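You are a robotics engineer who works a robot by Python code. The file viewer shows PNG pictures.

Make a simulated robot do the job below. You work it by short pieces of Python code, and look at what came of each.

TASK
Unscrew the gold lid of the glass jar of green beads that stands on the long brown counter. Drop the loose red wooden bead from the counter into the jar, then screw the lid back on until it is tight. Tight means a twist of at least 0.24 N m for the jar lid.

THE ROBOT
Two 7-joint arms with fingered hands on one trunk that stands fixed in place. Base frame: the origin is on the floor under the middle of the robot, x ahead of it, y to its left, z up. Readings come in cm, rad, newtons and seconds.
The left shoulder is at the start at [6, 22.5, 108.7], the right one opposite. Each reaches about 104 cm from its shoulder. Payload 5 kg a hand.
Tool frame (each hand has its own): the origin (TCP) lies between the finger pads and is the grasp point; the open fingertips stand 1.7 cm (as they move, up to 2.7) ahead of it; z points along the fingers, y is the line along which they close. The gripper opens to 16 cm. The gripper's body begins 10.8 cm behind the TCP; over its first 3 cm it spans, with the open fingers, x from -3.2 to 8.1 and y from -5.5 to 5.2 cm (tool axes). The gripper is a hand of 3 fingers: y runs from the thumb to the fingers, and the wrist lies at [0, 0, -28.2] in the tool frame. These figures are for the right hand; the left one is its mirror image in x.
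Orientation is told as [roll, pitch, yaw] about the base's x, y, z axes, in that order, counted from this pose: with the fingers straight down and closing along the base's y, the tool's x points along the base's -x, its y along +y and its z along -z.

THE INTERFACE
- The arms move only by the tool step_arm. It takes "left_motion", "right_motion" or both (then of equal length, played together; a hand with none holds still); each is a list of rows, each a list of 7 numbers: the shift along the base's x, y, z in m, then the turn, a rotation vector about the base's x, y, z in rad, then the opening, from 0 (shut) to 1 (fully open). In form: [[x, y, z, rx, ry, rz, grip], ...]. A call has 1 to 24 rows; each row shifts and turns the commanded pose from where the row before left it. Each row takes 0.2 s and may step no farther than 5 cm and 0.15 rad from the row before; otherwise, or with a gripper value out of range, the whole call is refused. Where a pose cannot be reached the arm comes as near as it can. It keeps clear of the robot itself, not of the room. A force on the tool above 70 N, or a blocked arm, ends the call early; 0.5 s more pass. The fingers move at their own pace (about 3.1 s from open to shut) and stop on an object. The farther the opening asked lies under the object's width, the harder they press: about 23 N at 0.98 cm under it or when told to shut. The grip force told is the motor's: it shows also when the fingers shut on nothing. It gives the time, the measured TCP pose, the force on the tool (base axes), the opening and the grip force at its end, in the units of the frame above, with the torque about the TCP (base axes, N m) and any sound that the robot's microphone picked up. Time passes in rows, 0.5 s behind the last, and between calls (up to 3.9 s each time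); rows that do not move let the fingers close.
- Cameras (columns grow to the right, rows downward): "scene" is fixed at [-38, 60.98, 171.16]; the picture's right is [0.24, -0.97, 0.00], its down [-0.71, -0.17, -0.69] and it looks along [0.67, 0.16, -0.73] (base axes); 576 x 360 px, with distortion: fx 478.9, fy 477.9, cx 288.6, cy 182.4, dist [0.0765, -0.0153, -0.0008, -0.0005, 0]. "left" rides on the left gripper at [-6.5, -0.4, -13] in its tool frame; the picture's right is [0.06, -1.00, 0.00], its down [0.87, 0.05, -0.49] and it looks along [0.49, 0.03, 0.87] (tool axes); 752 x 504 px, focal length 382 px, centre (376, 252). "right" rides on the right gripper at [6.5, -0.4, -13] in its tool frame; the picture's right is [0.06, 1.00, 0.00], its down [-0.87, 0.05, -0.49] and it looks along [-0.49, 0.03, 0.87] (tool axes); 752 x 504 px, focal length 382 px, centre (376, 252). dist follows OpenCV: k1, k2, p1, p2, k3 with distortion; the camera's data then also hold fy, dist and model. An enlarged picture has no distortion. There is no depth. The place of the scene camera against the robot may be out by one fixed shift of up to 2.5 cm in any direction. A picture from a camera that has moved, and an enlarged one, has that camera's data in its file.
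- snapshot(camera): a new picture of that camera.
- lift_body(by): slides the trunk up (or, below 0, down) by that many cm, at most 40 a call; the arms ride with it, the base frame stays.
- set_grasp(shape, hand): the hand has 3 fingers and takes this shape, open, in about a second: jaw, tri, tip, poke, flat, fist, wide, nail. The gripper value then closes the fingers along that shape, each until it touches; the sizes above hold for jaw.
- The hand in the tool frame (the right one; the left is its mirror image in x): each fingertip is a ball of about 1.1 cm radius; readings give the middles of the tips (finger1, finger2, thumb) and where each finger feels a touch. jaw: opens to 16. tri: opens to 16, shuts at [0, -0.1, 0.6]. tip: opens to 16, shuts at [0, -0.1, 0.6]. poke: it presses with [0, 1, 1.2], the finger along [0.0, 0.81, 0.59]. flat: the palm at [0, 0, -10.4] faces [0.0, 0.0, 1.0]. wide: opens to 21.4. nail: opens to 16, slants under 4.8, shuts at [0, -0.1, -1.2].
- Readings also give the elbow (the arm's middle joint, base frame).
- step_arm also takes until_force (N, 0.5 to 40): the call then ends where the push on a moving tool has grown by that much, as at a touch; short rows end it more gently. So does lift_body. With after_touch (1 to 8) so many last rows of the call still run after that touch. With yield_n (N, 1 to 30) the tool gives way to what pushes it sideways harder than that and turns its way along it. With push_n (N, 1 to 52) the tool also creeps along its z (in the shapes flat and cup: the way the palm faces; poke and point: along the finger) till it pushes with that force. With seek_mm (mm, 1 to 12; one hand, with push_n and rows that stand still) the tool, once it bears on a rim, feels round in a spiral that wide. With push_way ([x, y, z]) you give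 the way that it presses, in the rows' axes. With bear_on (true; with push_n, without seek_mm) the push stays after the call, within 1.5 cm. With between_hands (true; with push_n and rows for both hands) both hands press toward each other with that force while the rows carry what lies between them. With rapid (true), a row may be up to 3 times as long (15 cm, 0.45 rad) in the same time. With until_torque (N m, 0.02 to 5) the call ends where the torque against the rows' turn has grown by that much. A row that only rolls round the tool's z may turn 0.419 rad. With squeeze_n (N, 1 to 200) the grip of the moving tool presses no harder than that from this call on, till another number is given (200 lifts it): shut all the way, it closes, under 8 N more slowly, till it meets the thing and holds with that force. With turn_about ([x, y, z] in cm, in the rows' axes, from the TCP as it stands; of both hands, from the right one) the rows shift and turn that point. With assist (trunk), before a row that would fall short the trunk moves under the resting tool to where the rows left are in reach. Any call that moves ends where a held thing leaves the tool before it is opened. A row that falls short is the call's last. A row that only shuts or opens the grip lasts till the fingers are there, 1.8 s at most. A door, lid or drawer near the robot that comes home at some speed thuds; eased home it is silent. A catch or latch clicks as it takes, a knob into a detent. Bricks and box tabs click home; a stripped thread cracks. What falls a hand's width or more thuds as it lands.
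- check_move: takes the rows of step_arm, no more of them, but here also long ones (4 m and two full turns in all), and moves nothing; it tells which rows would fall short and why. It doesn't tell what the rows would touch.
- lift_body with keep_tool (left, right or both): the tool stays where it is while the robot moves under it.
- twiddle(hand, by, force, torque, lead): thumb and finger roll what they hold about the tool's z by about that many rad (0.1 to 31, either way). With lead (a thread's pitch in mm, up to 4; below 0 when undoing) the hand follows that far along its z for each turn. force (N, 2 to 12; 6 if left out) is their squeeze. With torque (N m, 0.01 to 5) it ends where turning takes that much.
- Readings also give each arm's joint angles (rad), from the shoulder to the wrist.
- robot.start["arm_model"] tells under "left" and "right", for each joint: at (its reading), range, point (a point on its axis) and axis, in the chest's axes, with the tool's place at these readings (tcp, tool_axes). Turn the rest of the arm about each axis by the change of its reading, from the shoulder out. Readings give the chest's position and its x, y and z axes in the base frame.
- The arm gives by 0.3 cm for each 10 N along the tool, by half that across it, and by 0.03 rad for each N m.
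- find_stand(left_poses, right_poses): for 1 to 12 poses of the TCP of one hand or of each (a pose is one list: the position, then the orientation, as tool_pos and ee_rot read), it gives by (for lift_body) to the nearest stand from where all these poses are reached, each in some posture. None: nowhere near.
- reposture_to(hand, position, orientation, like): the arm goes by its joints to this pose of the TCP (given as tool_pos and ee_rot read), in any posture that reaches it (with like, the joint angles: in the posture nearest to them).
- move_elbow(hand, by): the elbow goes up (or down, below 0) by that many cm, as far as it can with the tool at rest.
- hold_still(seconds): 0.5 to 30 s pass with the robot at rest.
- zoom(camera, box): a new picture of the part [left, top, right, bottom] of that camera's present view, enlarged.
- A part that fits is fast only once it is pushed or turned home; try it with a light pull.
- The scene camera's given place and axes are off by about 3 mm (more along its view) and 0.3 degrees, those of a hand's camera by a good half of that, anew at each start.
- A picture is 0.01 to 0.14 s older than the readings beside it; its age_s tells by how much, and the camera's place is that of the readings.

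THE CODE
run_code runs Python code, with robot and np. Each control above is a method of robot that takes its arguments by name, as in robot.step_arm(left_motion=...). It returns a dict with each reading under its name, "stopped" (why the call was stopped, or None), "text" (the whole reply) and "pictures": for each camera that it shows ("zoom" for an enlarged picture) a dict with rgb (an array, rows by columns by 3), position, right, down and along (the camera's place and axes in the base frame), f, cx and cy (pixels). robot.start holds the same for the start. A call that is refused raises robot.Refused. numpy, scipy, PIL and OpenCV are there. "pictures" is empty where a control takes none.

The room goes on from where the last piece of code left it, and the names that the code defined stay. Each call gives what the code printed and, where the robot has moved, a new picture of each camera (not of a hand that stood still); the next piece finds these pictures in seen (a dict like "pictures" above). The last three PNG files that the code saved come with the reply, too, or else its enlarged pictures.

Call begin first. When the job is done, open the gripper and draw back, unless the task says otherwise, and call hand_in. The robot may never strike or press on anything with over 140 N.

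Request:
begin()

```text
The code runs in /workdir/runs/start0.
time: 0.0
left_tool_pos: [34.33, 49.0, 123.39]
left_ee_rot: [0.001, -0.002, 0.001]
left_ft_force: [-1.0, -0.6, 0.2]
left_torque: [-0.01, 0.03, 0.01]
left_gripper_width: 16.0
left_finger_force: 0.0
left_shape: jaw
left_fingertips: [[-1.54, 9.05, 0.6], [1.48, 9.1, 0.61], [0.04, -9.19, 0.5]]
left_joint angles: [0.365, -0.201, 0.016, 1.616, -0.962, 1.953, 0.553]
left_elbow: [2.01, 34.99, 146.96]
right_tool_pos: [52.69, 7.45, 115.18]
right_ee_rot: [-0.001, 0.0, 0.0]
right_ft_force: [-0.5, 0.4, 0.6]
right_torque: [0.01, -0.01, 0.0]
right_gripper_width: 16.02
right_finger_force: 0.2
right_shape: jaw
right_fingertips: [[1.47, 8.97, 0.75], [-1.51, 9.05, 0.72], [-0.05, -9.22, 0.54]]
right_joint angles: [-0.653, 0.632, 0.096, 1.274, -0.873, 1.792, -1.328]
right_elbow: [27.18, -17.23, 142.56]
trunk travel left (down, up): [-47.5, 11.5]
chest position: [0.08, -0.03, 108.78]
chest axes: [[1.0, 0.0, 0.0], [0.0, 1.0, -0.0001], [0.0, 0.0001, 1.0]]
at 0 s; pictures: scene, right, left
```

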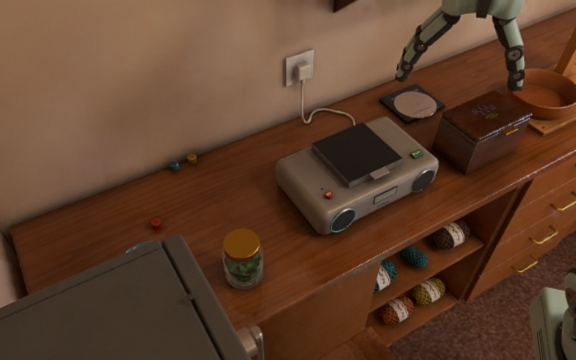

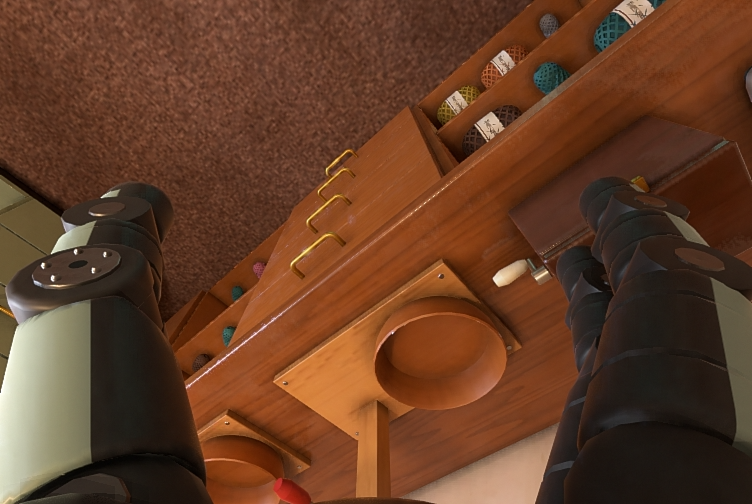

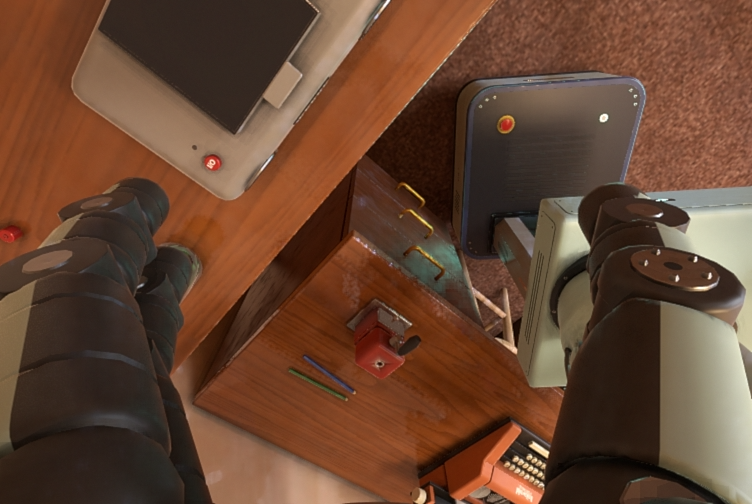

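```python
import numpy as np
from PIL import Image
s=robot.start
print(s.keys())
for k,p in s['pictures'].items():
    print(k,{a:(np.round(b,4).tolist() if not isinstance(b,str) else b) for a,b in p.items() if a!='rgb'})
print(s['arm_model'])
z=robot.zoom(camera='scene',box=[100,130,320,310])
print(z['text'])
z2=robot.zoom(camera='scene',box=[200,215,290,300])
```

```text
dict_keys(['stopped', 'text', 'time', 'left_tool_pos', 'left_ee_rot', 'left_ft_force', 'left_torque', 'left_gripper_width', 'left_finger_force', 'left_shape', 'left_fingertips', 'left_joint angles', 'left_elbow', 'right_tool_pos', 'right_ee_rot', 'right_ft_force', 'right_torque', 'right_gripper_width', 'right_finger_force', 'right_shape', 'right_fingertips', 'right_joint angles', 'right_elbow', 'trunk travel left (down, up)', 'chest position', 'chest axes', 'pictures', 'arm_model'])
scene {'position': [-38.0, 60.98, 171.16], 'right': [0.2363, -0.9717, 0.0], 'down': [-0.7067, -0.1719, -0.6863], 'along': [0.6669, 0.1622, -0.7273], 'f': 478.9, 'cx': 288.6, 'cy': 182.4, 'fy': 477.9, 'dist': [0.0765, -0.0153, -0.0008, -0.0005, 0.0], 'model': 'radial', 'age_s': 0.129}
right {'position': [46.11, 7.09, 128.17], 'right': [-0.0618, 0.9981, -0.0002], 'down': [0.869, 0.0539, 0.4918], 'along': [0.491, 0.0303, -0.8707], 'f': 381.8, 'cx': 376.0, 'cy': 252.0, 'age_s': 0.127}
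left {'position': [40.75, 48.59, 136.5], 'right': [-0.0604, -0.9982, -0.0012], 'down': [-0.8696, 0.052, 0.4909], 'along': [-0.4899, 0.0307, -0.8712], 'f': 381.8, 'cx': 376.0, 'cy': 252.0, 'age_s': 0.122}
{'left': {'at': [0.36547, -0.20159, 0.01484, 1.61687, -0.96185, 1.95233, 0.55292], 'range': [[-2.25147, 2.25147], [-1.46608, 2.05949], [-2.56563, 2.56563], [0.03491, 2.56563], [-2.86234, 2.86234], [-2.86234, 2.86234], [-3.00197, 3.00197]], 'point': [[6.0, 16.61, -16.03], [5.99, 22.47, 0.01], [3.74, 25.7, 11.4], [2.06, 34.75, 38.25], [11.99, 40.07, 42.26], [34.29, 49.0, 42.97], [34.29, 49.0, 35.97]], 'axis': [[0.0, 0.3428, 0.9394], [-0.3574, 0.8774, -0.3202], [0.187, -0.2686, -0.9449], [-0.3438, 0.8832, -0.3191], [-0.9279, -0.3717, -0.0292], [-0.7369, 0.4547, 0.5002], [-0.0001, -0.0002, 1.0]], 'slides': [False, False, False, False, False, False, False], 'tcp': [34.29, 49.01, 14.79], 'tool_axes': [[-1.0, 0.0, -0.0001], [0.0, 1.0, 0.0002], [0.0001, 0.0002, -1.0]]}, 'right': {'at': [-0.65206, 0.63111, 0.09582, 1.27374, -0.87354, 1.7928, -1.3275], 'range': [[-2.25147, 2.25147], [-1.46608, 2.05949], [-2.56563, 2.56563], [0.03491, 2.56563], [-2.86234, 2.86234], [-2.86234, 2.86234], [-3.00197, 3.00197]], 'point': [[6.0, -16.64, -16.04], [5.99, -22.5, 0.01], [11.65, -21.78, 10.62], [27.09, -17.27, 34.01], [36.01, -9.78, 36.73], [52.65, 7.43, 34.7], [52.65, 7.44, 27.7]], 'axis': [[0.0, 0.343, -0.9393], [-0.6068, 0.7466, 0.2726], [0.469, 0.0594, 0.8812], [-0.6654, 0.6798, 0.3083], [0.6926, 0.7164, -0.0847], [-0.2085, 0.8406, -0.4999], [0.0001, 0.0004, -1.0]], 'slides': [False, False, False, False, False, False, False], 'tcp': [52.65, 7.44, 6.53], 'tool_axes': [[-1.0, 0.0001, -0.0001], [0.0001, 1.0, 0.0004], [0.0001, 0.0004, -1.0]]}}
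1.99 times; it has an f, cx and cy of its own
at 0 s; pictures: 002_zoom.png, 003_zoom.png
```

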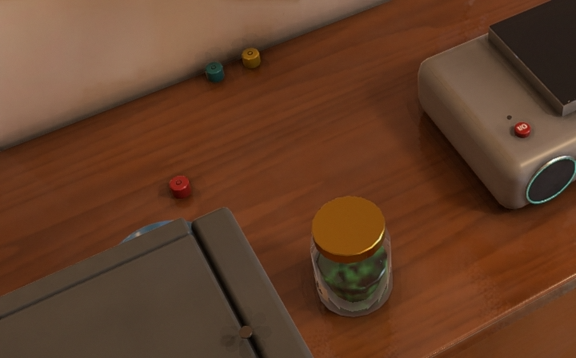

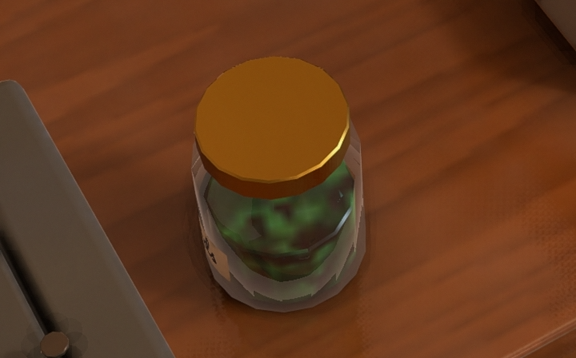

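```python
import cv2
from scipy.spatial.transform import Rotation as R
def ray(p,u,v):
    if 'dist' in p and p.get('dist') is not None and np.any(p['dist']):
        K=np.array([[p['f'],0,p['cx']],[0,p.get('fy',p['f']),p['cy']],[0,0,1]])
        x,y=cv2.undistortPoints(np.array([[[u,v]]],float),K,np.array(p['dist'],float))[0,0]
    else:
        x=(u-p['cx'])/p['f']; y=(v-p['cy'])/p.get('fy',p['f'])
    d=np.array(p['along'])+x*np.array(p['right'])+y*np.array(p['down'])
    return np.array(p['position'],float), d/np.linalg.norm(d)
def tri(*rs):
    A=np.zeros((3,3));b=np.zeros(3)
    for o,d in rs:
        M=np.eye(3)-np.outer(d,d);A+=M;b+=M@o
    X=np.linalg.solve(A,b)
    return X,[round(float(np.linalg.norm(np.cross(X-o,d))),2) for o,d in rs]
def onz(p,u,v,z):
    o,d=ray(p,u,v); return o+d*(z-o[2])/d[2]
def proj(p,X):
    X=np.array(X,float)-np.array(p['position'])
    z=X@np.array(p['along']); x=X@np.array(p['right'])/z; y=X@np.array(p['down'])/z
    if 'dist' in p and p.get('dist') is not None and np.any(p['dist']):
        k1,k2,p1,p2,k3=p['dist']; r2=x*x+y*y; f=1+k1*r2+k2*r2*r2
        x,y=x*f+2*p1*x*y+p2*(r2+2*x*x), y*f+p1*(r2+2*y*y)+2*p2*x*y
    return np.array([p['cx']+p['f']*x,p['cy']+p.get('fy',p['f'])*y])
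np.set_printoptions(precision=3,suppress=True)
P0=s['pictures']
print('bead',tri(ray(P0['scene'],156,223),ray(P0['left'],9,234)))
print('btn',tri(ray(P0['scene'],328.5,194.5),ray(P0['left'],212,162)))
for z in (70,75,80,85):
    print(z,'lid',onz(P0['scene'],241.5,243,z+10),'base',onz(P0['scene'],244,275,z),'edge',onz(P0['scene'],270,318,z),onz(P0['scene'],530,177,z), 'blue',onz(P0['scene'],140,250,z))
```

```text
bead (array([ 19.253, 104.406,  87.186]), [0.93, 0.93])
btn (array([29.984, 68.172, 94.989]), [0.72, 0.72])
70 lid [24.056 87.383 80.   ] base [21.818 86.765 70.   ] edge [12.346 77.585 70.   ] [73.265 16.363 70.   ] blue [ 22.804 114.649  70.   ]
75 lid [20.652 85.935 85.   ] base [18.861 85.49  75.   ] edge [ 9.857 76.765 75.   ] [67.766 18.568 75.   ] blue [ 19.799 111.996  75.   ]
80 lid [17.249 84.487 90.   ] base [15.904 84.216 80.   ] edge [ 7.369 75.944 80.   ] [62.266 20.774 80.   ] blue [ 16.793 109.344  80.   ]
85 lid [13.845 83.039 95.   ] base [12.948 82.941 85.   ] edge [ 4.88  75.123 85.   ] [56.767 22.979 85.   ] blue [ 13.788 106.691  85.   ]
at 0 s; pictures: none, as the robot has not moved
```

```python
from PIL import ImageDraw
def topdown(p,z,x0,x1,y0,y1,res=6,name='top.png',grid=10):
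    # image: up = +x, left = +y
    H=int((x1-x0)*res);W=int((y1-y0)*res)
    ys=y1-(np.arange(W)+.5)/res; xs=x1-(np.arange(H)+.5)/res
    Y,X=np.meshgrid(ys,xs)
    Q=np.stack([X,Y,np.full_like(X,z)],-1)-np.array(p['position'])
    zz=Q@np.array(p['along']); x=Q@np.array(p['right'])/zz; y=Q@np.array(p['down'])/zz
    if p.get('dist') is not None and np.any(p['dist']):
        k1,k2,p1,p2,k3=p['dist']; r2=x*x+y*y; f=1+k1*r2+k2*r2*r2
        x,y=x*f+2*p1*x*y+p2*(r2+2*x*x), y*f+p1*(r2+2*y*y)+2*p2*x*y
    u=(p['cx']+p['f']*x).astype(np.float32); v=(p['cy']+p.get('fy',p['f'])*y).astype(np.float32)
    u[zz<=0]=-10
    im=Image.fromarray(cv2.remap(np.ascontiguousarray(p['rgb']),u,v,cv2.INTER_LINEAR))
    d=ImageDraw.Draw(im)
    for gx in np.arange(np.ceil(x0/grid)*grid,x1,grid):
        r=(x1-gx)*res; d.line([(0,r),(W,r)],fill=(90,160,255),width=1); d.text((2,r),f'x{gx:g}',fill=(255,255,0))
    for gy in np.arange(np.ceil(y0/grid)*grid,y1,grid):
        c=(y1-gy)*res; d.line([(c,0),(c,H)],fill=(90,160,255),width=1); d.text((c+2,2),f'y{gy:g}',fill=(255,255,0))
    im.save(name); return im
topdown(P0['scene'],86,-15,95,0,135,res=6)
print(robot.check_move(left_motion=[[-0.02,0.36,0.0,0,0,0,1]])['text'])
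```

```text
left hand would fall short: row 1 (row 1: joint 6 at its end (1 is at the shoulder); short by 5.6 cm and 0.0 rad; the last pose is in reach with the trunk moved by 10.0 cm; with assist the robot looks for a place from which the rows are in reach)
left fingertips at the last pose, as now bent (base frame): [[33.8, 94.1, 122.9], [30.8, 94.1, 122.9], [32.3, 75.8, 123.0]]
at 0 s; pictures: scene, top.png
```

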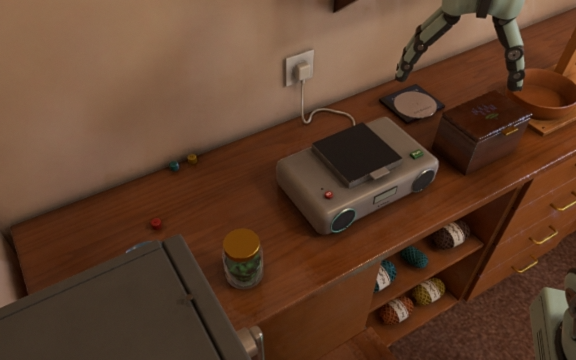

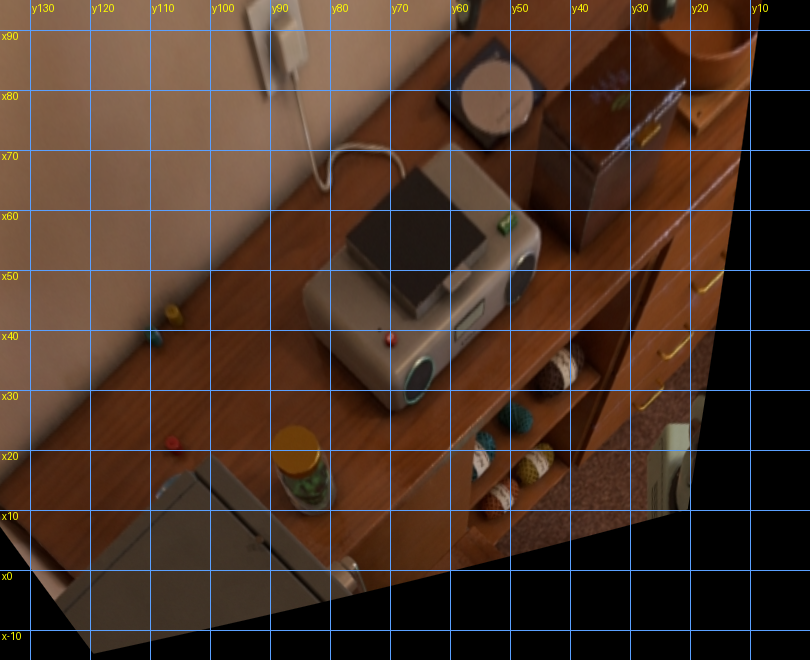

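```python
R0=np.diag([-1.,1,-1])
def Rm(rpy): return R.from_euler('xyz',rpy).as_matrix()@R0
def rpy(M): return R.from_matrix(M@R0.T).as_euler('xyz')
st=dict(s)
G={'left':1.0,'right':1.0}
def upd(r):
    for k,v in r.items():
        if k not in('pictures',): st[k]=v
    return r
def pose(h): return np.array(st[h+'_tool_pos'],float),Rm(st[h+'_ee_rot'])
def show(r,hs=('left','right')):
    print('t',r.get('time'),'stopped:',r.get('stopped'))
    for h in hs:
        print(' ',h,'pos',r.get(h+'_tool_pos'),'rot',r.get(h+'_ee_rot'),'F',r.get(h+'_ft_force'),'T',r.get(h+'_torque'),'w',r.get(h+'_gripper_width'),'ff',r.get(h+'_finger_force'))
        print('    q',r.get(h+'_joint angles'),'elbow',r.get(h+'_elbow'))
def rows_to(h,p,M=None,g=None,dmax=4.0,amax=0.12,n=None,frm=None):
    p0,M0=pose(h) if frm is None else frm
    if M is None: M=M0
    if g is None: g=G[h]
    dp=np.array(p,float)-p0; rv=R.from_matrix(M@M0.T).as_rotvec()
    if n is None: n=int(max(1,np.ceil(np.linalg.norm(dp)/dmax),np.ceil(np.linalg.norm(rv)/amax)))
    return [[*(dp/n/100),*(rv/n),g] for _ in range(n)]
def run(h,rows,quiet=False,**kw):
    rows=[[float(x) for x in r] for r in rows]
    for i in range(0,len(rows),24):
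        r=upd(robot.step_arm(**{h+'_motion':rows[i:i+24]},**kw))
        G[h]=rows[min(i+23,len(rows)-1)][6]
        if r['stopped']: break
    if not quiet: show(r,(h,))
    return r
def chk(h,rows):
    rows=[[float(x) for x in r] for r in rows]
    t=robot.check_move(**{h+'_motion':rows[:24]})['text']; print(t); return t
def go(h,p,M=None,g=None,dmax=4.0,amax=0.12,n=None,quiet=False,**kw):
    return run(h,rows_to(h,p,M,g,dmax,amax,n),quiet=quiet,**kw)
rows=rows_to('left',[20,72,118],Rm([0,0,-1.2]))
print(len(rows)); chk('left',rows)
rows=rows_to('left',[24,75,118],Rm([0,0,-0.6]))
print(len(rows)); chk('left',rows)
```

```text
11
every row is in reach
left fingertips at the last pose, as now bent (base frame): [[29.0, 73.9, 117.5], [27.9, 76.7, 117.5], [11.4, 68.7, 117.6]]
8
every row is in reach
left fingertips at the last pose, as now bent (base frame): [[30.4, 81.7, 117.5], [27.9, 83.4, 117.5], [18.8, 67.4, 117.6]]
at 0 s; pictures: scene
```

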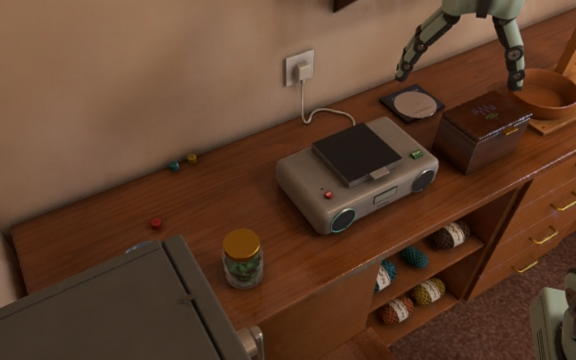

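```python
r=go('left',[18,72,116],Rm([0,0,-1.3]))
```

```text
t 2.8 stopped: None
  left pos [17.96, 72.3, 116.06] rot [0.0, -0.003, -1.299] F [-0.3, 0.1, 0.0] T [0.0, -0.02, 0.0] w 16.0 ff 0.1
    q [0.492, -0.042, -0.71, 1.422, -0.672, 1.714, -1.461] elbow [5.93, 39.0, 145.26]
at 3 s; pictures: scene, left
```

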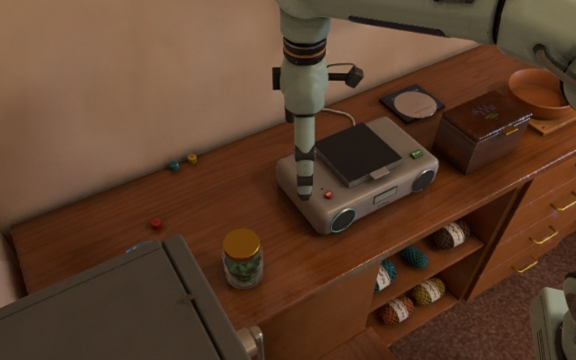

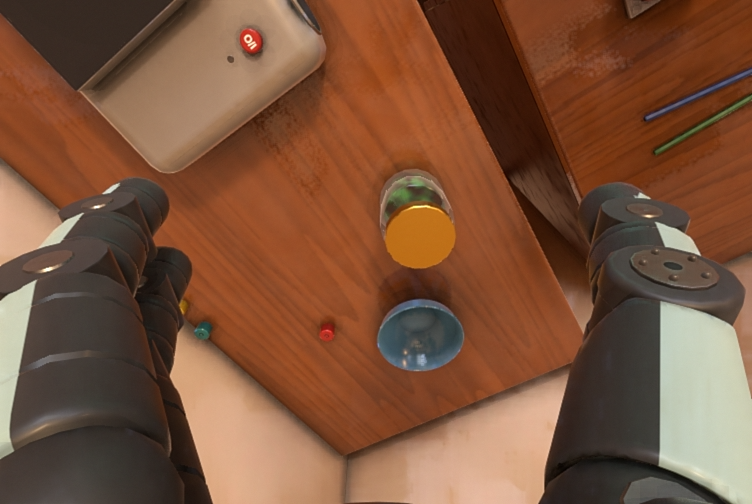

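```python
V1=seen['left']; S1=seen['scene']
Z1=robot.zoom(camera='left',box=[290,150,500,380])['pictures']['zoom']
r=go('left',[30,78,116],Rm([0,0,-0.7]))
V2=r['pictures']['left']
print(proj(V2,[13,83,92]),proj(V2,[19,104,87]))
```

```text
t 4.5 stopped: None
  left pos [30.06, 77.75, 116.08] rot [-0.006, 0.006, -0.703] F [0.7, -0.6, -0.7] T [0.02, 0.0, 0.0] w 16.0 ff 0.1
    q [0.55, 0.314, -0.74, 0.998, -0.534, 1.92, -0.965] elbow [17.38, 44.76, 140.1]
Traceback (most recent call last):
  File "code6", line 5, in <module>
    V2=r['pictures']['left']
       ~~~~~~~~~~~~~^^^^^^^^
KeyError: 'left'
at 4 s; pictures: scene, left, 011_zoom.png
```

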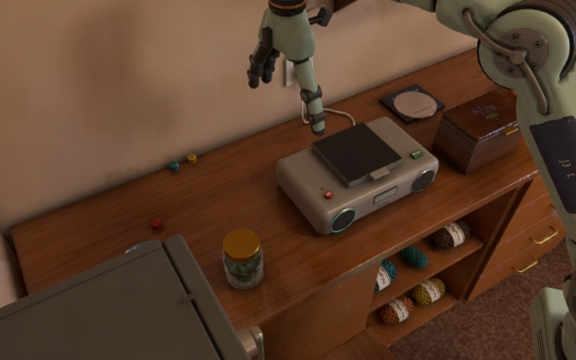

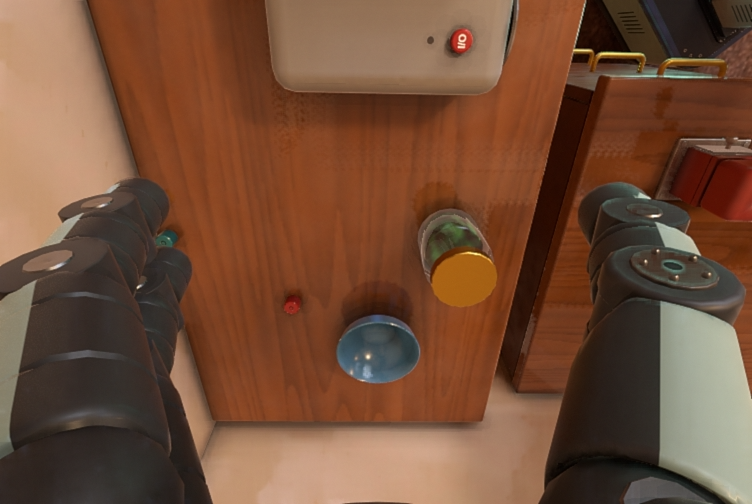

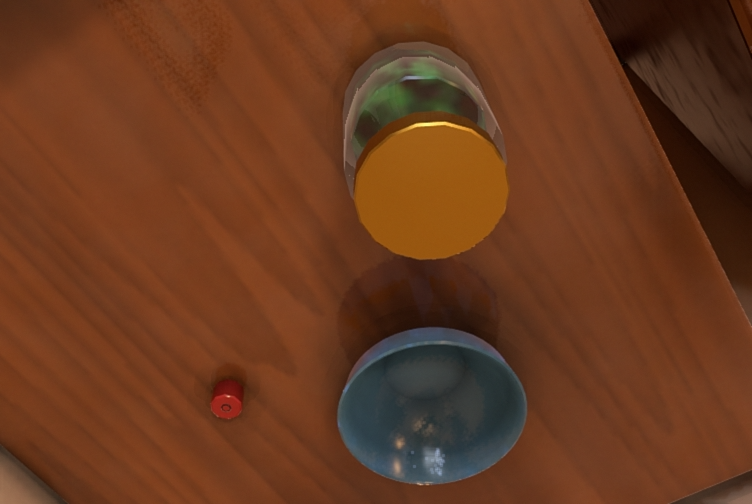

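```python
V2=seen['left']
Z2=robot.zoom(camera='left',box=[265,190,515,400])['pictures']['zoom']
Z2b=robot.zoom(camera='left',box=[400,195,520,315])['pictures']['zoom']
print('btn',tri(ray(V1,250.5,41.5),ray(V2,462,41.5)), tri(ray(V1,250.5,41.5),ray(V2,462,41.5),ray(P0['left'],212,163)))
print('dot',tri(ray(V1,230.5,59.5),ray(V2,430.5,40.5),ray(P0['left'],194.3,147.3)))
print('corner',tri(ray(V1,346,455),ray(V2,216,421.5)))
print('beadtop',tri(ray(Z1,227,407),ray(V2,291.5,308)))
print('lid',tri(ray(Z1,432,192),ray(V2,464,279)))
print('bowl',tri(ray(Z1,432,412),ray(V2,378,352)))
```

```text
btn (array([29.444, 68.317, 93.099]), [0.06, 0.06]) (array([29.38 , 68.295, 93.207]), [0.07, 0.1, 0.12])
dot (array([31.152, 70.065, 92.632]), [0.04, 0.13, 0.12])
corner (array([ 10.123, 138.122,  82.428]), [0.18, 0.18])
beadtop (array([ 18.466, 105.528,  85.176]), [0.04, 0.04])
lid (array([11.319, 82.256, 94.373]), [0.06, 0.06])
bowl (array([  5.639, 100.574,  88.085]), [0.03, 0.03])
at 4 s; pictures: 014_zoom.png, 015_zoom.png
```

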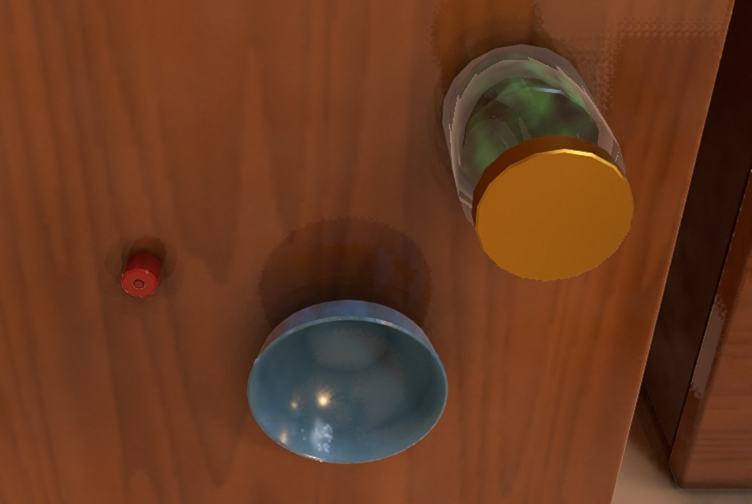

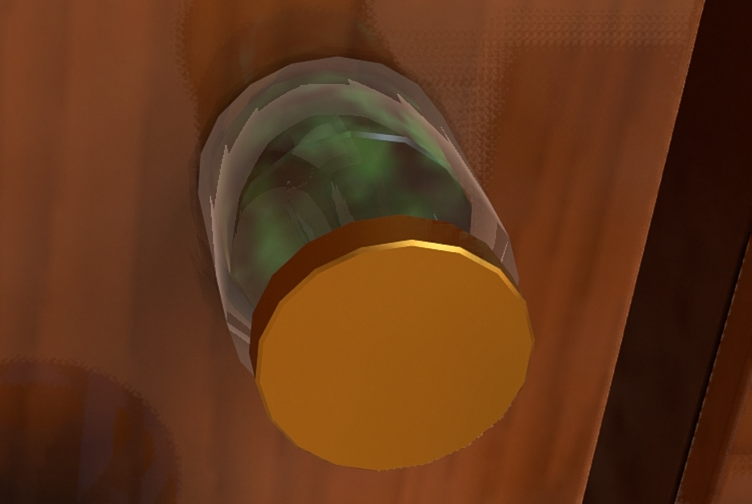

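```python
def fitc(pts):
    pts=np.array(pts)[:,:2];A=np.c_[2*pts,np.ones(len(pts))];b=(pts**2).sum(1)
    c=np.linalg.lstsq(A,b,rcond=None)[0];r=np.sqrt(c[2]+c[0]**2+c[1]**2)
    return c[:2],round(r,3),np.round(np.linalg.norm(pts-c[:2],axis=1)-r,2)
lidpts=[(412,241),(459,247),(500,269),(526,302),(534,343),(523,390),(494,427),(440,459),(380,470),(325,459),(283,432),(260,390),(259,345),(277,304),(317,268),(362,247)]
for z in (94.0,94.4,94.8): print(z,fitc([onz(Z2b,u,v,z) for u,v in lidpts]))
lp1=[(432,122),(465,128),(497,152),(509,190),(500,222),(472,249),(432,259),(392,249),(364,224),(355,190),(366,155),(395,130)]
for z in (94.0,94.4,94.8): print(z,fitc([onz(Z1,u,v,z) for u,v in lp1]))
bp=[(198,177),(207,135),(237,96),(283,67),(333,57),(382,64),(420,86),(447,119)]
for z in (83,83.5,84,84.5): print(z,fitc([onz(Z2b,u,v,z) for u,v in bp]))
bp1=[(343,120),(348,88),(366,60),(395,44),(420,41),(448,47),(472,67),(484,90)]
for z in (83,83.5,84,84.5): print(z,fitc([onz(Z1,u,v,z) for u,v in bp1]))
print('lid skirt', [onz(Z2b,406,215,z) for z in (92.5,93,93.5)])
# counter edges
for z in (83,83.5,84):
    print(z,[onz(V2,u,v,z) for u,v in [(585,2),(482,421),(216,421),(88,2)]],[onz(V1,u,v,z) for u,v in [(419,2),(583,340),(346,455),(2,160)]])
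print('beadtop',tri(ray(Z1,227,407),ray(Z2,139,283.5)))
print(fitc([onz(Z2,u,v,85.2) for u,v in [(121,283),(139,267),(157,281),(140,297)]]))
print('bowl',fitc([onz(Z2,u,v,88.1) for u,v in [(248,390),(350,316),(447,392),(340,463)]]))
topdown(V2,83.4,-20,60,40,140,res=8)
```

```text
94.0 (array([10.893, 82.386]), np.float64(3.643), array([-0.04, -0.  , -0.  ,  0.  , -0.02,  0.02,  0.02,  0.01,  0.01,
       -0.03, -0.01, -0.02,  0.01,  0.05,  0.01,  0.01]))
94.4 (array([11.166, 82.281]), np.float64(3.601), array([-0.04, -0.  , -0.  ,  0.  , -0.02,  0.02,  0.02,  0.01,  0.  ,
       -0.03, -0.01, -0.02,  0.01,  0.05,  0.01,  0.01]))
94.8 (array([11.44 , 82.176]), np.float64(3.56), array([-0.04, -0.  , -0.  ,  0.  , -0.02,  0.02,  0.02,  0.01,  0.  ,
       -0.03, -0.01, -0.02,  0.01,  0.05,  0.01,  0.01]))
94.0 (array([11.185, 82.565]), np.float64(3.612), array([-0.02, -0.07, -0.06, -0.02,  0.06,  0.09,  0.  , -0.1 , -0.05,
       -0.  ,  0.08,  0.08]))
94.4 (array([11.279, 82.376]), np.float64(3.571), array([-0.02, -0.07, -0.06, -0.02,  0.06,  0.09,  0.  , -0.1 , -0.05,
       -0.  ,  0.08,  0.08]))
94.8 (array([11.373, 82.186]), np.float64(3.529), array([-0.02, -0.07, -0.06, -0.02,  0.06,  0.09,  0.  , -0.09, -0.05,
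       -0.  ,  0.08,  0.08]))
83 (array([10.683, 82.515]), np.float64(4.161), array([-0.03,  0.03,  0.  ,  0.01, -0.01, -0.01, -0.02,  0.03]))
83.5 (array([10.946, 82.414]), np.float64(4.116), array([-0.03,  0.03,  0.  ,  0.01, -0.01, -0.01, -0.02,  0.03]))
84 (array([11.209, 82.312]), np.float64(4.071), array([-0.03,  0.03,  0.  ,  0.01, -0.01, -0.01, -0.02,  0.03]))
84.5 (array([11.472, 82.211]), np.float64(4.026), array([-0.03,  0.03,  0.  ,  0.01, -0.01, -0.01, -0.02,  0.03]))
83 (array([11.066, 82.749]), np.float64(4.163), array([ 0.03, -0.05,  0.02,  0.01, -0.01,  0.02, -0.03,  0.01]))
83.5 (array([11.157, 82.567]), np.float64(4.118), array([ 0.03, -0.05,  0.02,  0.01, -0.01,  0.02, -0.03,  0.01]))
84 (array([11.247, 82.385]), np.float64(4.073), array([ 0.03, -0.05,  0.02,  0.01, -0.01,  0.02, -0.03,  0.01]))
84.5 (array([11.337, 82.203]), np.float64(4.027), array([ 0.03, -0.05,  0.02,  0.01, -0.01,  0.02, -0.03,  0.01]))
lid skirt [array([13.305, 79.805, 92.5  ]), array([13.6  , 79.715, 93.   ]), array([13.895, 79.624, 93.5  ])]
83 [array([22.086, 55.735, 83.   ]), array([-24.112, 102.141,  83.   ]), array([ 10.39 , 137.506,  83.   ]), array([56.888, 91.968, 83.   ])] [array([15.815, 61.967, 83.   ]), array([-21.261,  99.874,  83.   ]), array([ 10.306, 136.911,  83.   ]), array([61.138, 88.063, 83.   ])]
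83.5 [array([22.225, 55.924, 83.5  ]), array([-23.472, 101.827,  83.5  ]), array([ 10.656, 136.808,  83.5  ]), array([56.649, 91.764, 83.5  ])] [array([15.854, 62.011, 83.5  ]), array([-20.819,  99.505,  83.5  ]), array([ 10.405, 136.139,  83.5  ]), array([60.683, 87.823, 83.5  ])]
84 [array([22.364, 56.113, 84.   ]), array([-22.832, 101.512,  84.   ]), array([ 10.922, 136.11 ,  84.   ]), array([56.411, 91.56 , 84.   ])] [array([15.892, 62.055, 84.   ]), array([-20.376,  99.136,  84.   ]), array([ 10.503, 135.367,  84.   ]), array([60.228, 87.582, 84.   ])]
beadtop (array([ 18.46 , 105.603,  85.112]), [0.05, 0.05])
(array([ 18.531, 105.513]), np.float64(1.113), array([-0.02,  0.02, -0.02,  0.02]))
bowl (array([  5.326, 100.853]), np.float64(6.049), array([-0.01,  0.01, -0.01,  0.01]))
at 4 s; pictures: top.png
```

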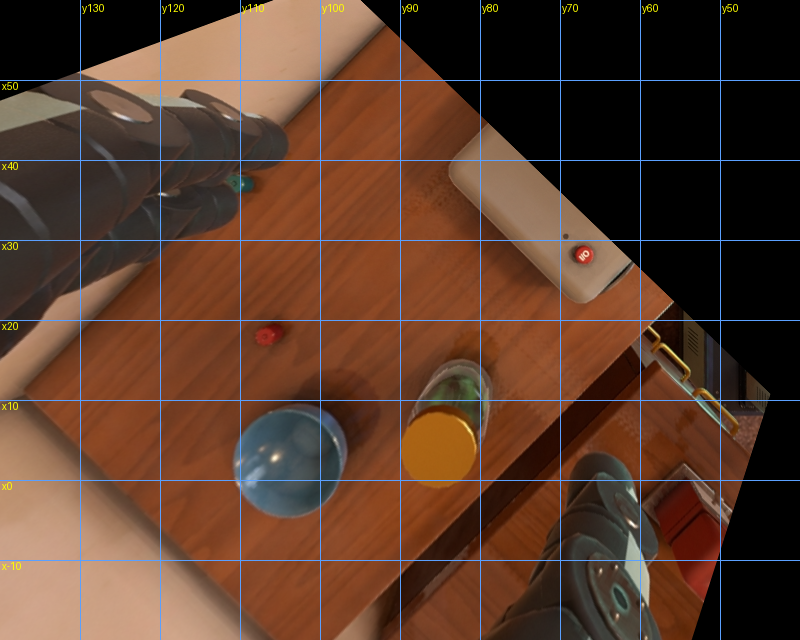

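```python
def sideM(az,tilt=0,hand='right',camup=True):
    z=np.array([np.cos(az)*np.cos(tilt),np.sin(az)*np.cos(tilt),-np.sin(tilt)])
    up=np.array([0,0,1.])-z*z[2]; up/=np.linalg.norm(up)
    x=up*(1 if (hand=='right')==camup else -1)
    y=np.cross(z,x)
    return np.c_[x,y,z]
def P6(p,M): return [float(a) for a in p]+[float(a) for a in rpy(M)]
for p in ([11.3,82.25,88.5],[12,78,88.5],[12,75,88.5],[14,72,88.5],[16,70,88.5]):
    for az in (95,105,115):
        M=sideM(np.radians(az),0.1)
        r=robot.find_stand(right_poses=[P6(p,M)])
        print(p,az,r['text'][:200].replace('\n',' | '))
```

```text
[11.3, 82.25, 88.5] 95 by: None
[11.3, 82.25, 88.5] 105 by: None
[11.3, 82.25, 88.5] 115 by: None
[12, 78, 88.5] 95 by: None
[12, 78, 88.5] 105 by: None
[12, 78, 88.5] 115 by: None
[12, 75, 88.5] 95 by: -10.0
[12, 75, 88.5] 105 by: -10.0
[12, 75, 88.5] 115 by: None
[14, 72, 88.5] 95 by: -10.0
[14, 72, 88.5] 105 by: -10.0
[14, 72, 88.5] 115 by: -20.0
[16, 70, 88.5] 95 by: -10.0
[16, 70, 88.5] 105 by: -10.0
[16, 70, 88.5] 115 by: -10.0
at 4 s; pictures: scene
```

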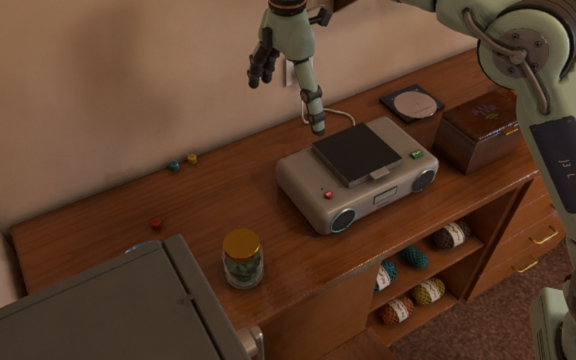

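```python
rows=rows_to('left',[26,70,120],Rm([0,0.55,-0.1]))
t=chk('left',rows)
if 'every row' in t: run('left',rows)
```

```text
every row is in reach
left fingertips at the last pose, as now bent (base frame): [[27.9, 78.9, 118.7], [25.4, 79.2, 120.3], [24.8, 60.8, 119.5]]
t 6.5 stopped: None
  left pos [26.07, 70.09, 120.03] rot [0.01, 0.547, -0.095] F [-0.4, -0.3, -0.9] T [0.02, -0.03, 0.0] w 16.0 ff 0.1
    q [0.08, 0.307, -0.941, 1.161, -1.211, 2.201, -0.291] elbow [20.13, 39.36, 142.66]
at 6 s; pictures: scene, left
```

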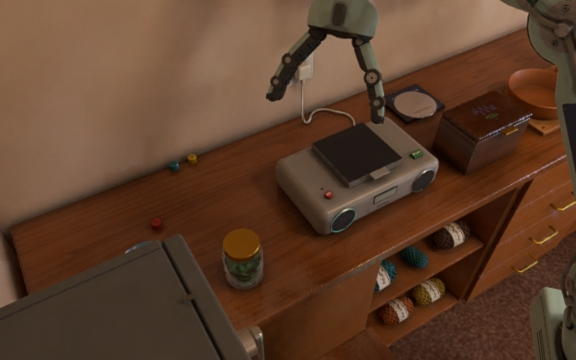

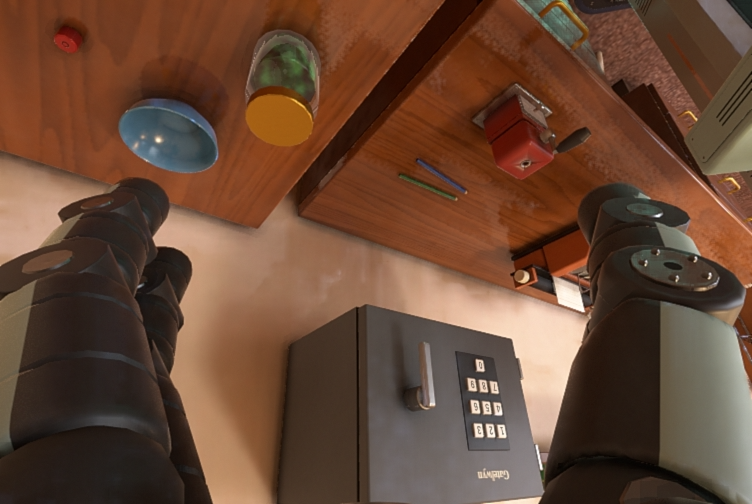

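```python
V3=seen['left']
# safe's vertical front edge: intersect scene ray of its top corner with the plane through that edge
o,d1=ray(V3,366,306); _,d2=ray(V3,370,500); n=np.cross(d1,d2)
os_,ds=ray(S1,181,235); t=((o-os_)@n)/(ds@n); C=os_+t*ds; print('safe top corner',C)
tt=np.linalg.norm(C[:2]-o[:2])/np.linalg.norm(d1[:2]); print('bottom',o+tt*d1)
print('sharpener',tri(ray(V3,526,163),ray(P0['left'],380,364)))
print('crank',tri(ray(V3,588,131),ray(P0['left'],420,338)))
print('lid',tri(ray(V3,279,120),ray(Z1,432,192),ray(Z2b,395,355)))
print('bead',tri(ray(V3,66,42),ray(Z1,227,407),ray(Z2,139,283.5)))
print('radio corner',tri(ray(V1,325,50),ray(V2,495,88)), onz(V2,500,85,90),onz(V2,515,20,88))
def tiltM(az,tilt,yaw):
    # fingers lean toward azimuth az by tilt from straight down
    ax=np.array([np.sin(az),-np.cos(az),0])
    return R.from_rotvec(ax*tilt).as_matrix()@Rm([0,0,yaw])
print(tiltM(1.42,0.5,-1.72)[:,2])
for tl in (0.3,0.4,0.5,0.6):
    print(tl,robot.find_stand(left_poses=[P6([18.5,105.5,85],tiltM(1.42,tl,-1.72)),P6([12,75,94],Rm([0,0,-1.5]))],right_poses=[P6([12,75,88],sideM(np.radians(100),0.1))])['text'])
```

```text
safe top corner [-14.07   77.062 135.372]
bottom [-14.038  77.25  106.989]
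sharpener (array([-9.912, 51.006, 87.119]), [0.02, 0.02])
crank (array([-3.729, 43.965, 87.845]), [0.13, 0.13])
lid (array([11.473, 82.039, 95.025]), [0.17, 0.04, 0.2])
bead (array([ 18.513, 104.802,  86.082]), [0.28, 0.1, 0.32])
radio corner (array([23.698, 67.892, 89.792]), [0.03, 0.03]) [23.633 67.456 90.   ] [26.693 62.982 88.   ]
[ 0.072  0.474 -0.878]
0.3 by: None
0.4 by: None
0.5 by: -10.0
0.6 by: -10.0
at 6 s; pictures: scene
```

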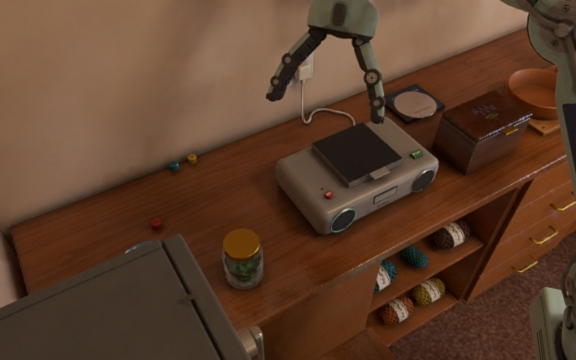

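```python
r=go('left',[20,74,120],Rm([0,0,-1.0]),quiet=True)
r=upd(robot.lift_body(by=-10)); show(r); print(r['chest position'])
rows=rows_to('left',[11.3,82.25,103],Rm([0,0,-1.5]))
t=chk('left',rows)
if 'every row' in t: run('left',rows)
print(st['chest position'])
```

```text
t 10.6 stopped: None
  left pos [20.08, 73.88, 110.0] rot [-0.002, 0.0, -1.008] F [0.3, -0.1, 0.4] T [0.01, 0.01, 0.04] w 16.0 ff 0.1
    q [0.3, 0.047, -0.942, 1.23, -0.681, 1.885, -1.286] elbow [9.16, 40.2, 134.83]
  right pos [52.66, 7.48, 105.21] rot [-0.001, 0.0, 0.0] F [0.7, 0.3, -0.2] T [-0.03, -0.01, 0.0] w 16.02 ff 0.1
    q [-0.651, 0.63, 0.096, 1.279, -0.871, 1.785, -1.323] elbow [26.89, -17.02, 133.14]
[-0.02, 0.04, 98.89]
every row is in reach
left fingertips at the last pose, as now bent (base frame): [[20.4, 81.3, 102.5], [20.2, 84.3, 102.5], [2.0, 81.5, 102.6]]
t 12.0 stopped: None
  left pos [11.21, 82.17, 103.15] rot [0.0, 0.002, -1.503] F [-1.0, -0.8, 0.2] T [0.0, -0.05, -0.01] w 16.0 ff 0.1
    q [0.799, 0.284, -0.944, 1.126, -0.29, 1.796, -2.15] elbow [13.1, 46.7, 130.32]
[-0.01, 0.03, 98.89]
at 12 s; pictures: scene, right, left
```

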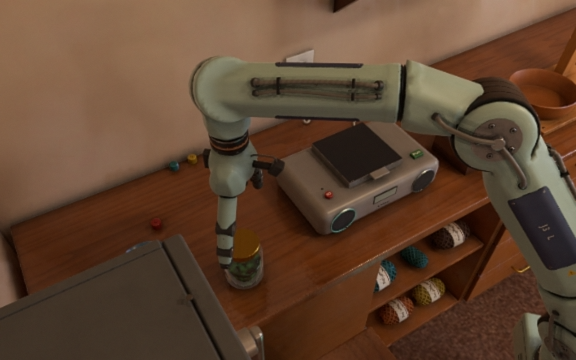

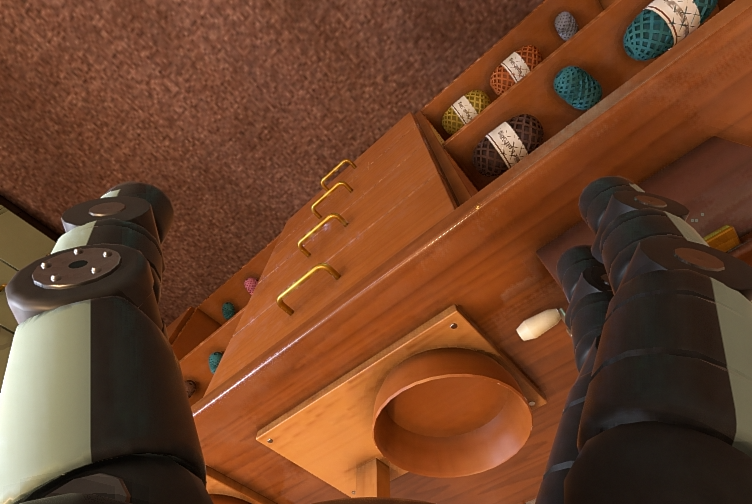

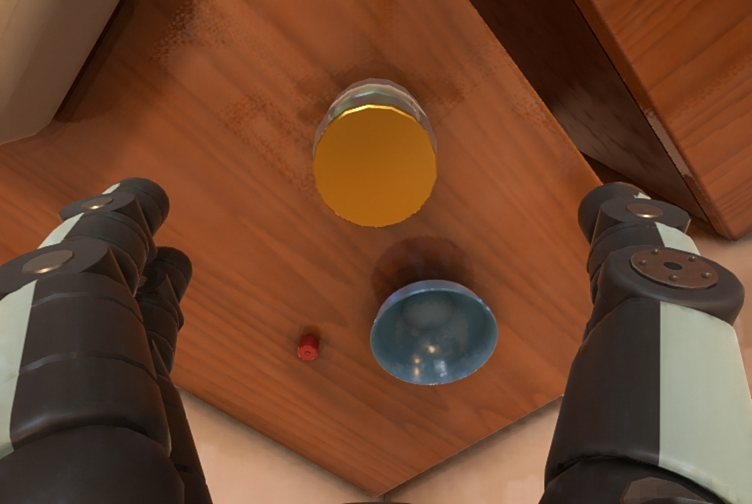

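```python
def zoomat(cam,X,half,ref=None):
    p=robot.snapshot(camera=cam)['pictures'][cam]
    u,v=proj(p,X); W,H=(576,360) if cam=='scene' else (752,504)
    hw=half*W/H
    l=int(np.clip(u-hw,0,W-2*hw)); t=int(np.clip(v-half,0,H-2*half))
    return robot.zoom(camera=cam,box=[l,t,int(l+2*hw),int(t+2*half)])['pictures']['zoom']
LV=[]
for yaw in (-1.5,0,1.5):
    go('left',[11.3,82.25,102],Rm([0,0,yaw]),quiet=True,amax=0.14)
    r=upd(robot.hold_still(seconds=0.5)); show(r,('left',))
    LV.append(zoomat('left',[11.3,82.25,94.5],95))
```

```text
t 13.1 stopped: None
  left pos [11.18, 82.17, 101.92] rot [0.002, 0.002, -1.495] F [0.1, -0.9, 0.6] T [-0.01, 0.03, 0.03] w 16.0 ff 0.0
    q [0.78, 0.295, -0.972, 1.148, -0.262, 1.766, -2.136] elbow [13.6, 46.48, 130.25]
t 16.3 stopped: None
  left pos [11.5, 82.46, 102.13] rot [-0.001, -0.001, 0.006] F [-0.4, -0.6, 0.0] T [-0.02, -0.04, 0.01] w 16.0 ff 0.1
    q [0.628, 0.433, -1.36, 1.138, -0.061, 1.862, -0.829] elbow [18.21, 47.41, 128.21]
t 19.5 stopped: None
  left pos [11.24, 82.13, 101.94] rot [0.003, 0.001, 1.494] F [-0.1, 0.4, -0.2] T [0.01, 0.03, 0.0] w 16.0 ff 0.1
    q [0.62, 0.675, -1.785, 1.152, 0.187, 2.121, 0.309] elbow [23.54, 49.83, 122.53]
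at 19 s; pictures: scene, left, 048_zoom.png, 052_zoom.png, 056_zoom.png
```

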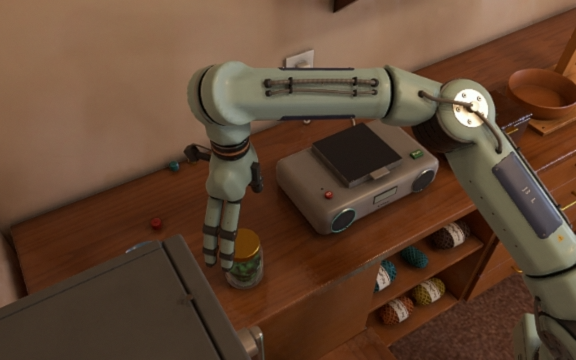

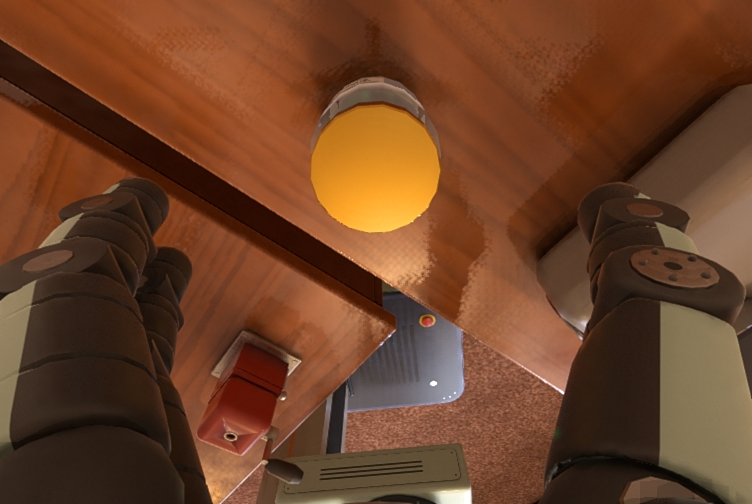

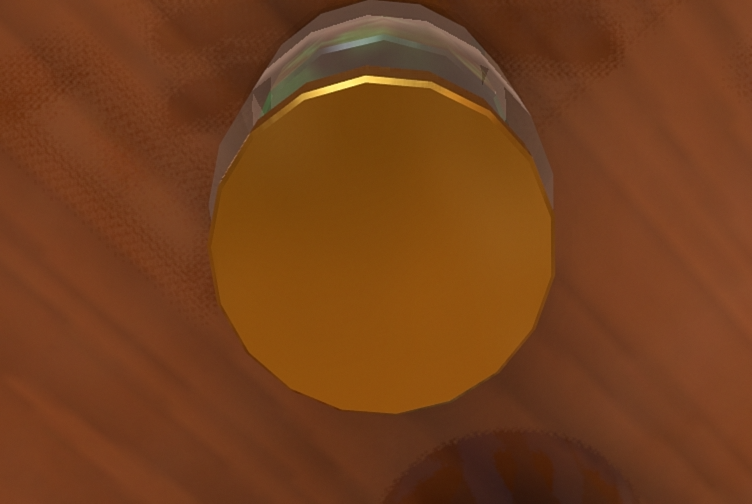

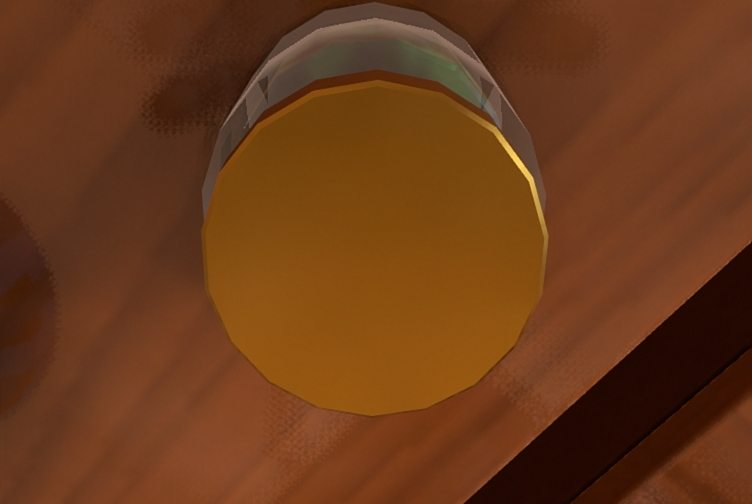

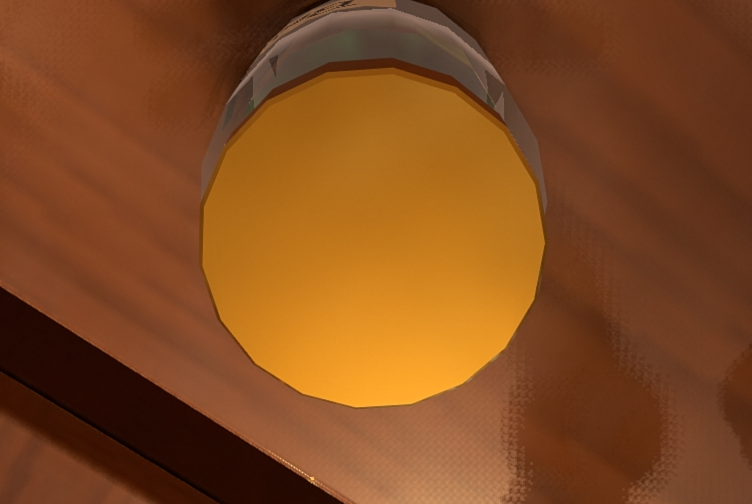

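```python
from scipy.optimize import least_squares
def goldmask(p):
    a=p['rgb'].astype(float); a=cv2.GaussianBlur(a,(0,0),1.0)
    m=((a[...,1]-a[...,2])/(a[...,0]+1)>0.36).astype(np.uint8)
    m=cv2.morphologyEx(m,cv2.MORPH_OPEN,np.ones((5,5),np.uint8))
    return m
def goldcont(p,seed=None):
    m=goldmask(p)
    cs,_=cv2.findContours(m,cv2.RETR_EXTERNAL,cv2.CHAIN_APPROX_NONE)
    c=max(cs,key=cv2.contourArea)
    return c[:,0,:].astype(float)
CS=[goldcont(p)[::12] for p in LV]
for p,c in zip(LV,CS):
    for z in (94,94.5,95):
        cc,rr,e=fitc([onz(p,u+.5,v+.5,z) for u,v in c]); print(z,cc,rr,np.std(e).round(3))
def res(x):
    return np.concatenate([[np.linalg.norm(onz(p,u+.5,v+.5,x[2])[:2]-x[:2])-x[3] for u,v in c] for p,c in zip(LV,CS)])
f=least_squares(res,[11.3,82.2,94.5,3.55],loss='soft_l1',f_scale=0.05); print(f.x,np.std(f.fun))
Image.fromarray(np.hstack([goldmask(p)*255 for p in LV])[::2,::2]).save('m.png')
```

```text
94 [11.238 82.492] 3.694 0.037
94.5 [11.239 82.33 ] 3.606 0.037
95 [11.241 82.167] 3.518 0.036
94 [10.943 82.333] 3.675 0.022
94.5 [11.109 82.325] 3.588 0.021
95 [11.275 82.318] 3.5 0.021
94 [11.153 82.109] 3.676 0.021
94.5 [11.177 82.268] 3.588 0.021
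95 [11.201 82.426] 3.5 0.021
[11.193 82.309 94.662  3.563] 0.040144229218087205
at 19 s; pictures: m.png
```

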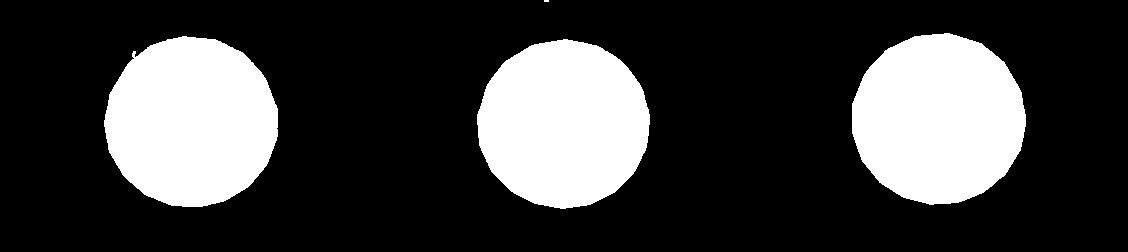

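```python
JAR0=np.array([11.2,82.3])
go('left',[11.2,82.3,102],Rm([0,0,0]),quiet=True,amax=0.14)
def grip(h,g,n=2,quiet=True,**kw):
    return run(h,[[0,0,0,0,0,0,g]]*n,quiet=quiet,**kw)
for shape in ('tri','jaw'):
    upd(robot.set_grasp(shape=shape,hand='left'))
    for g in (0.6,0.45,0.15,0.0):
        r=grip('left',g); print(shape,g,r['left_gripper_width'],r['left_fingertips'],r['left_finger_force'])
print(r['text'])
```

```text
tri 0.6 9.69 [[-1.48, 5.8, 0.66], [1.46, 5.81, 0.73], [-0.03, -6.08, 0.51]] 0.0
tri 0.45 7.21 [[-1.49, 4.71, 0.61], [1.5, 4.72, 0.62], [0.0, -4.82, 0.5]] 0.0
tri 0.15 2.42 [[-1.54, 2.25, 0.63], [1.52, 2.19, 0.64], [-0.08, -2.4, 0.46]] 0.0
tri 0.0 0.0 [[-1.46, 0.45, 0.53], [1.52, 0.43, 0.5], [0.01, -0.77, 0.35]] 22.6
jaw 0.6 9.62 [[-1.57, 5.78, 0.69], [1.5, 5.82, 0.66], [0.04, -6.19, 0.52]] 0.0
jaw 0.45 7.21 [[-1.56, 4.6, 0.52], [1.56, 4.67, 0.55], [0.09, -4.86, 0.51]] 0.0
jaw 0.15 2.37 [[-1.58, 2.24, 0.6], [1.51, 2.24, 0.61], [0.08, -2.36, 0.45]] 0.0
jaw 0.0 0.0 [[-1.48, 0.29, 0.49], [1.54, 0.23, 0.49], [0.04, -0.74, 0.27]] 23.0
time: 38.6
left_tool_pos: [11.12, 82.43, 102.02]
left_ee_rot: [-0.002, 0.003, 0.004]
left_ft_force: [0.4, -0.2, 0.2]
left_mean force: [0.1, 0.29, 0.09]
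left_torque: [0.02, 0.0, 0.01]
left_gripper_width: 0.0
left_finger_force: 23.0
left_shape: jaw
left_fingertips: [[-1.48, 0.29, 0.49], [1.54, 0.23, 0.49], [0.04, -0.74, 0.27]]
left_joint angles: [0.639, 0.422, -1.337, 1.136, -0.077, 1.861, -0.824]
left_elbow: [18.05, 47.51, 128.16]
right_tool_pos: [52.58, 7.41, 105.2]
right_ee_rot: [-0.001, 0.0, 0.0]
right_ft_force: [-0.4, 0.4, -0.1]
right_mean force: [-0.1, -0.25, 0.23]
right_torque: [0.0, 0.01, -0.01]
right_gripper_width: 16.02
right_finger_force: 0.0
right_shape: jaw
right_fingertips: [[1.47, 8.97, 0.75], [-1.51, 9.05, 0.72], [-0.05, -9.22, 0.54]]
right_joint angles: [-0.653, 0.63, 0.096, 1.276, -0.873, 1.792, -1.326]
right_elbow: [27.26, -17.47, 132.63]
left joints allow a turn about the tool's z of: [2.443, -4.887]
trunk travel left (down, up): [-37.5, 21.5]
chest position: [-0.07, -0.03, 98.64]
chest axes: [[1.0, 0.0, -0.0001], [0.0, 1.0, -0.0002], [0.0001, 0.0002, 1.0]]
at 39 s; pictures: scene, left
```

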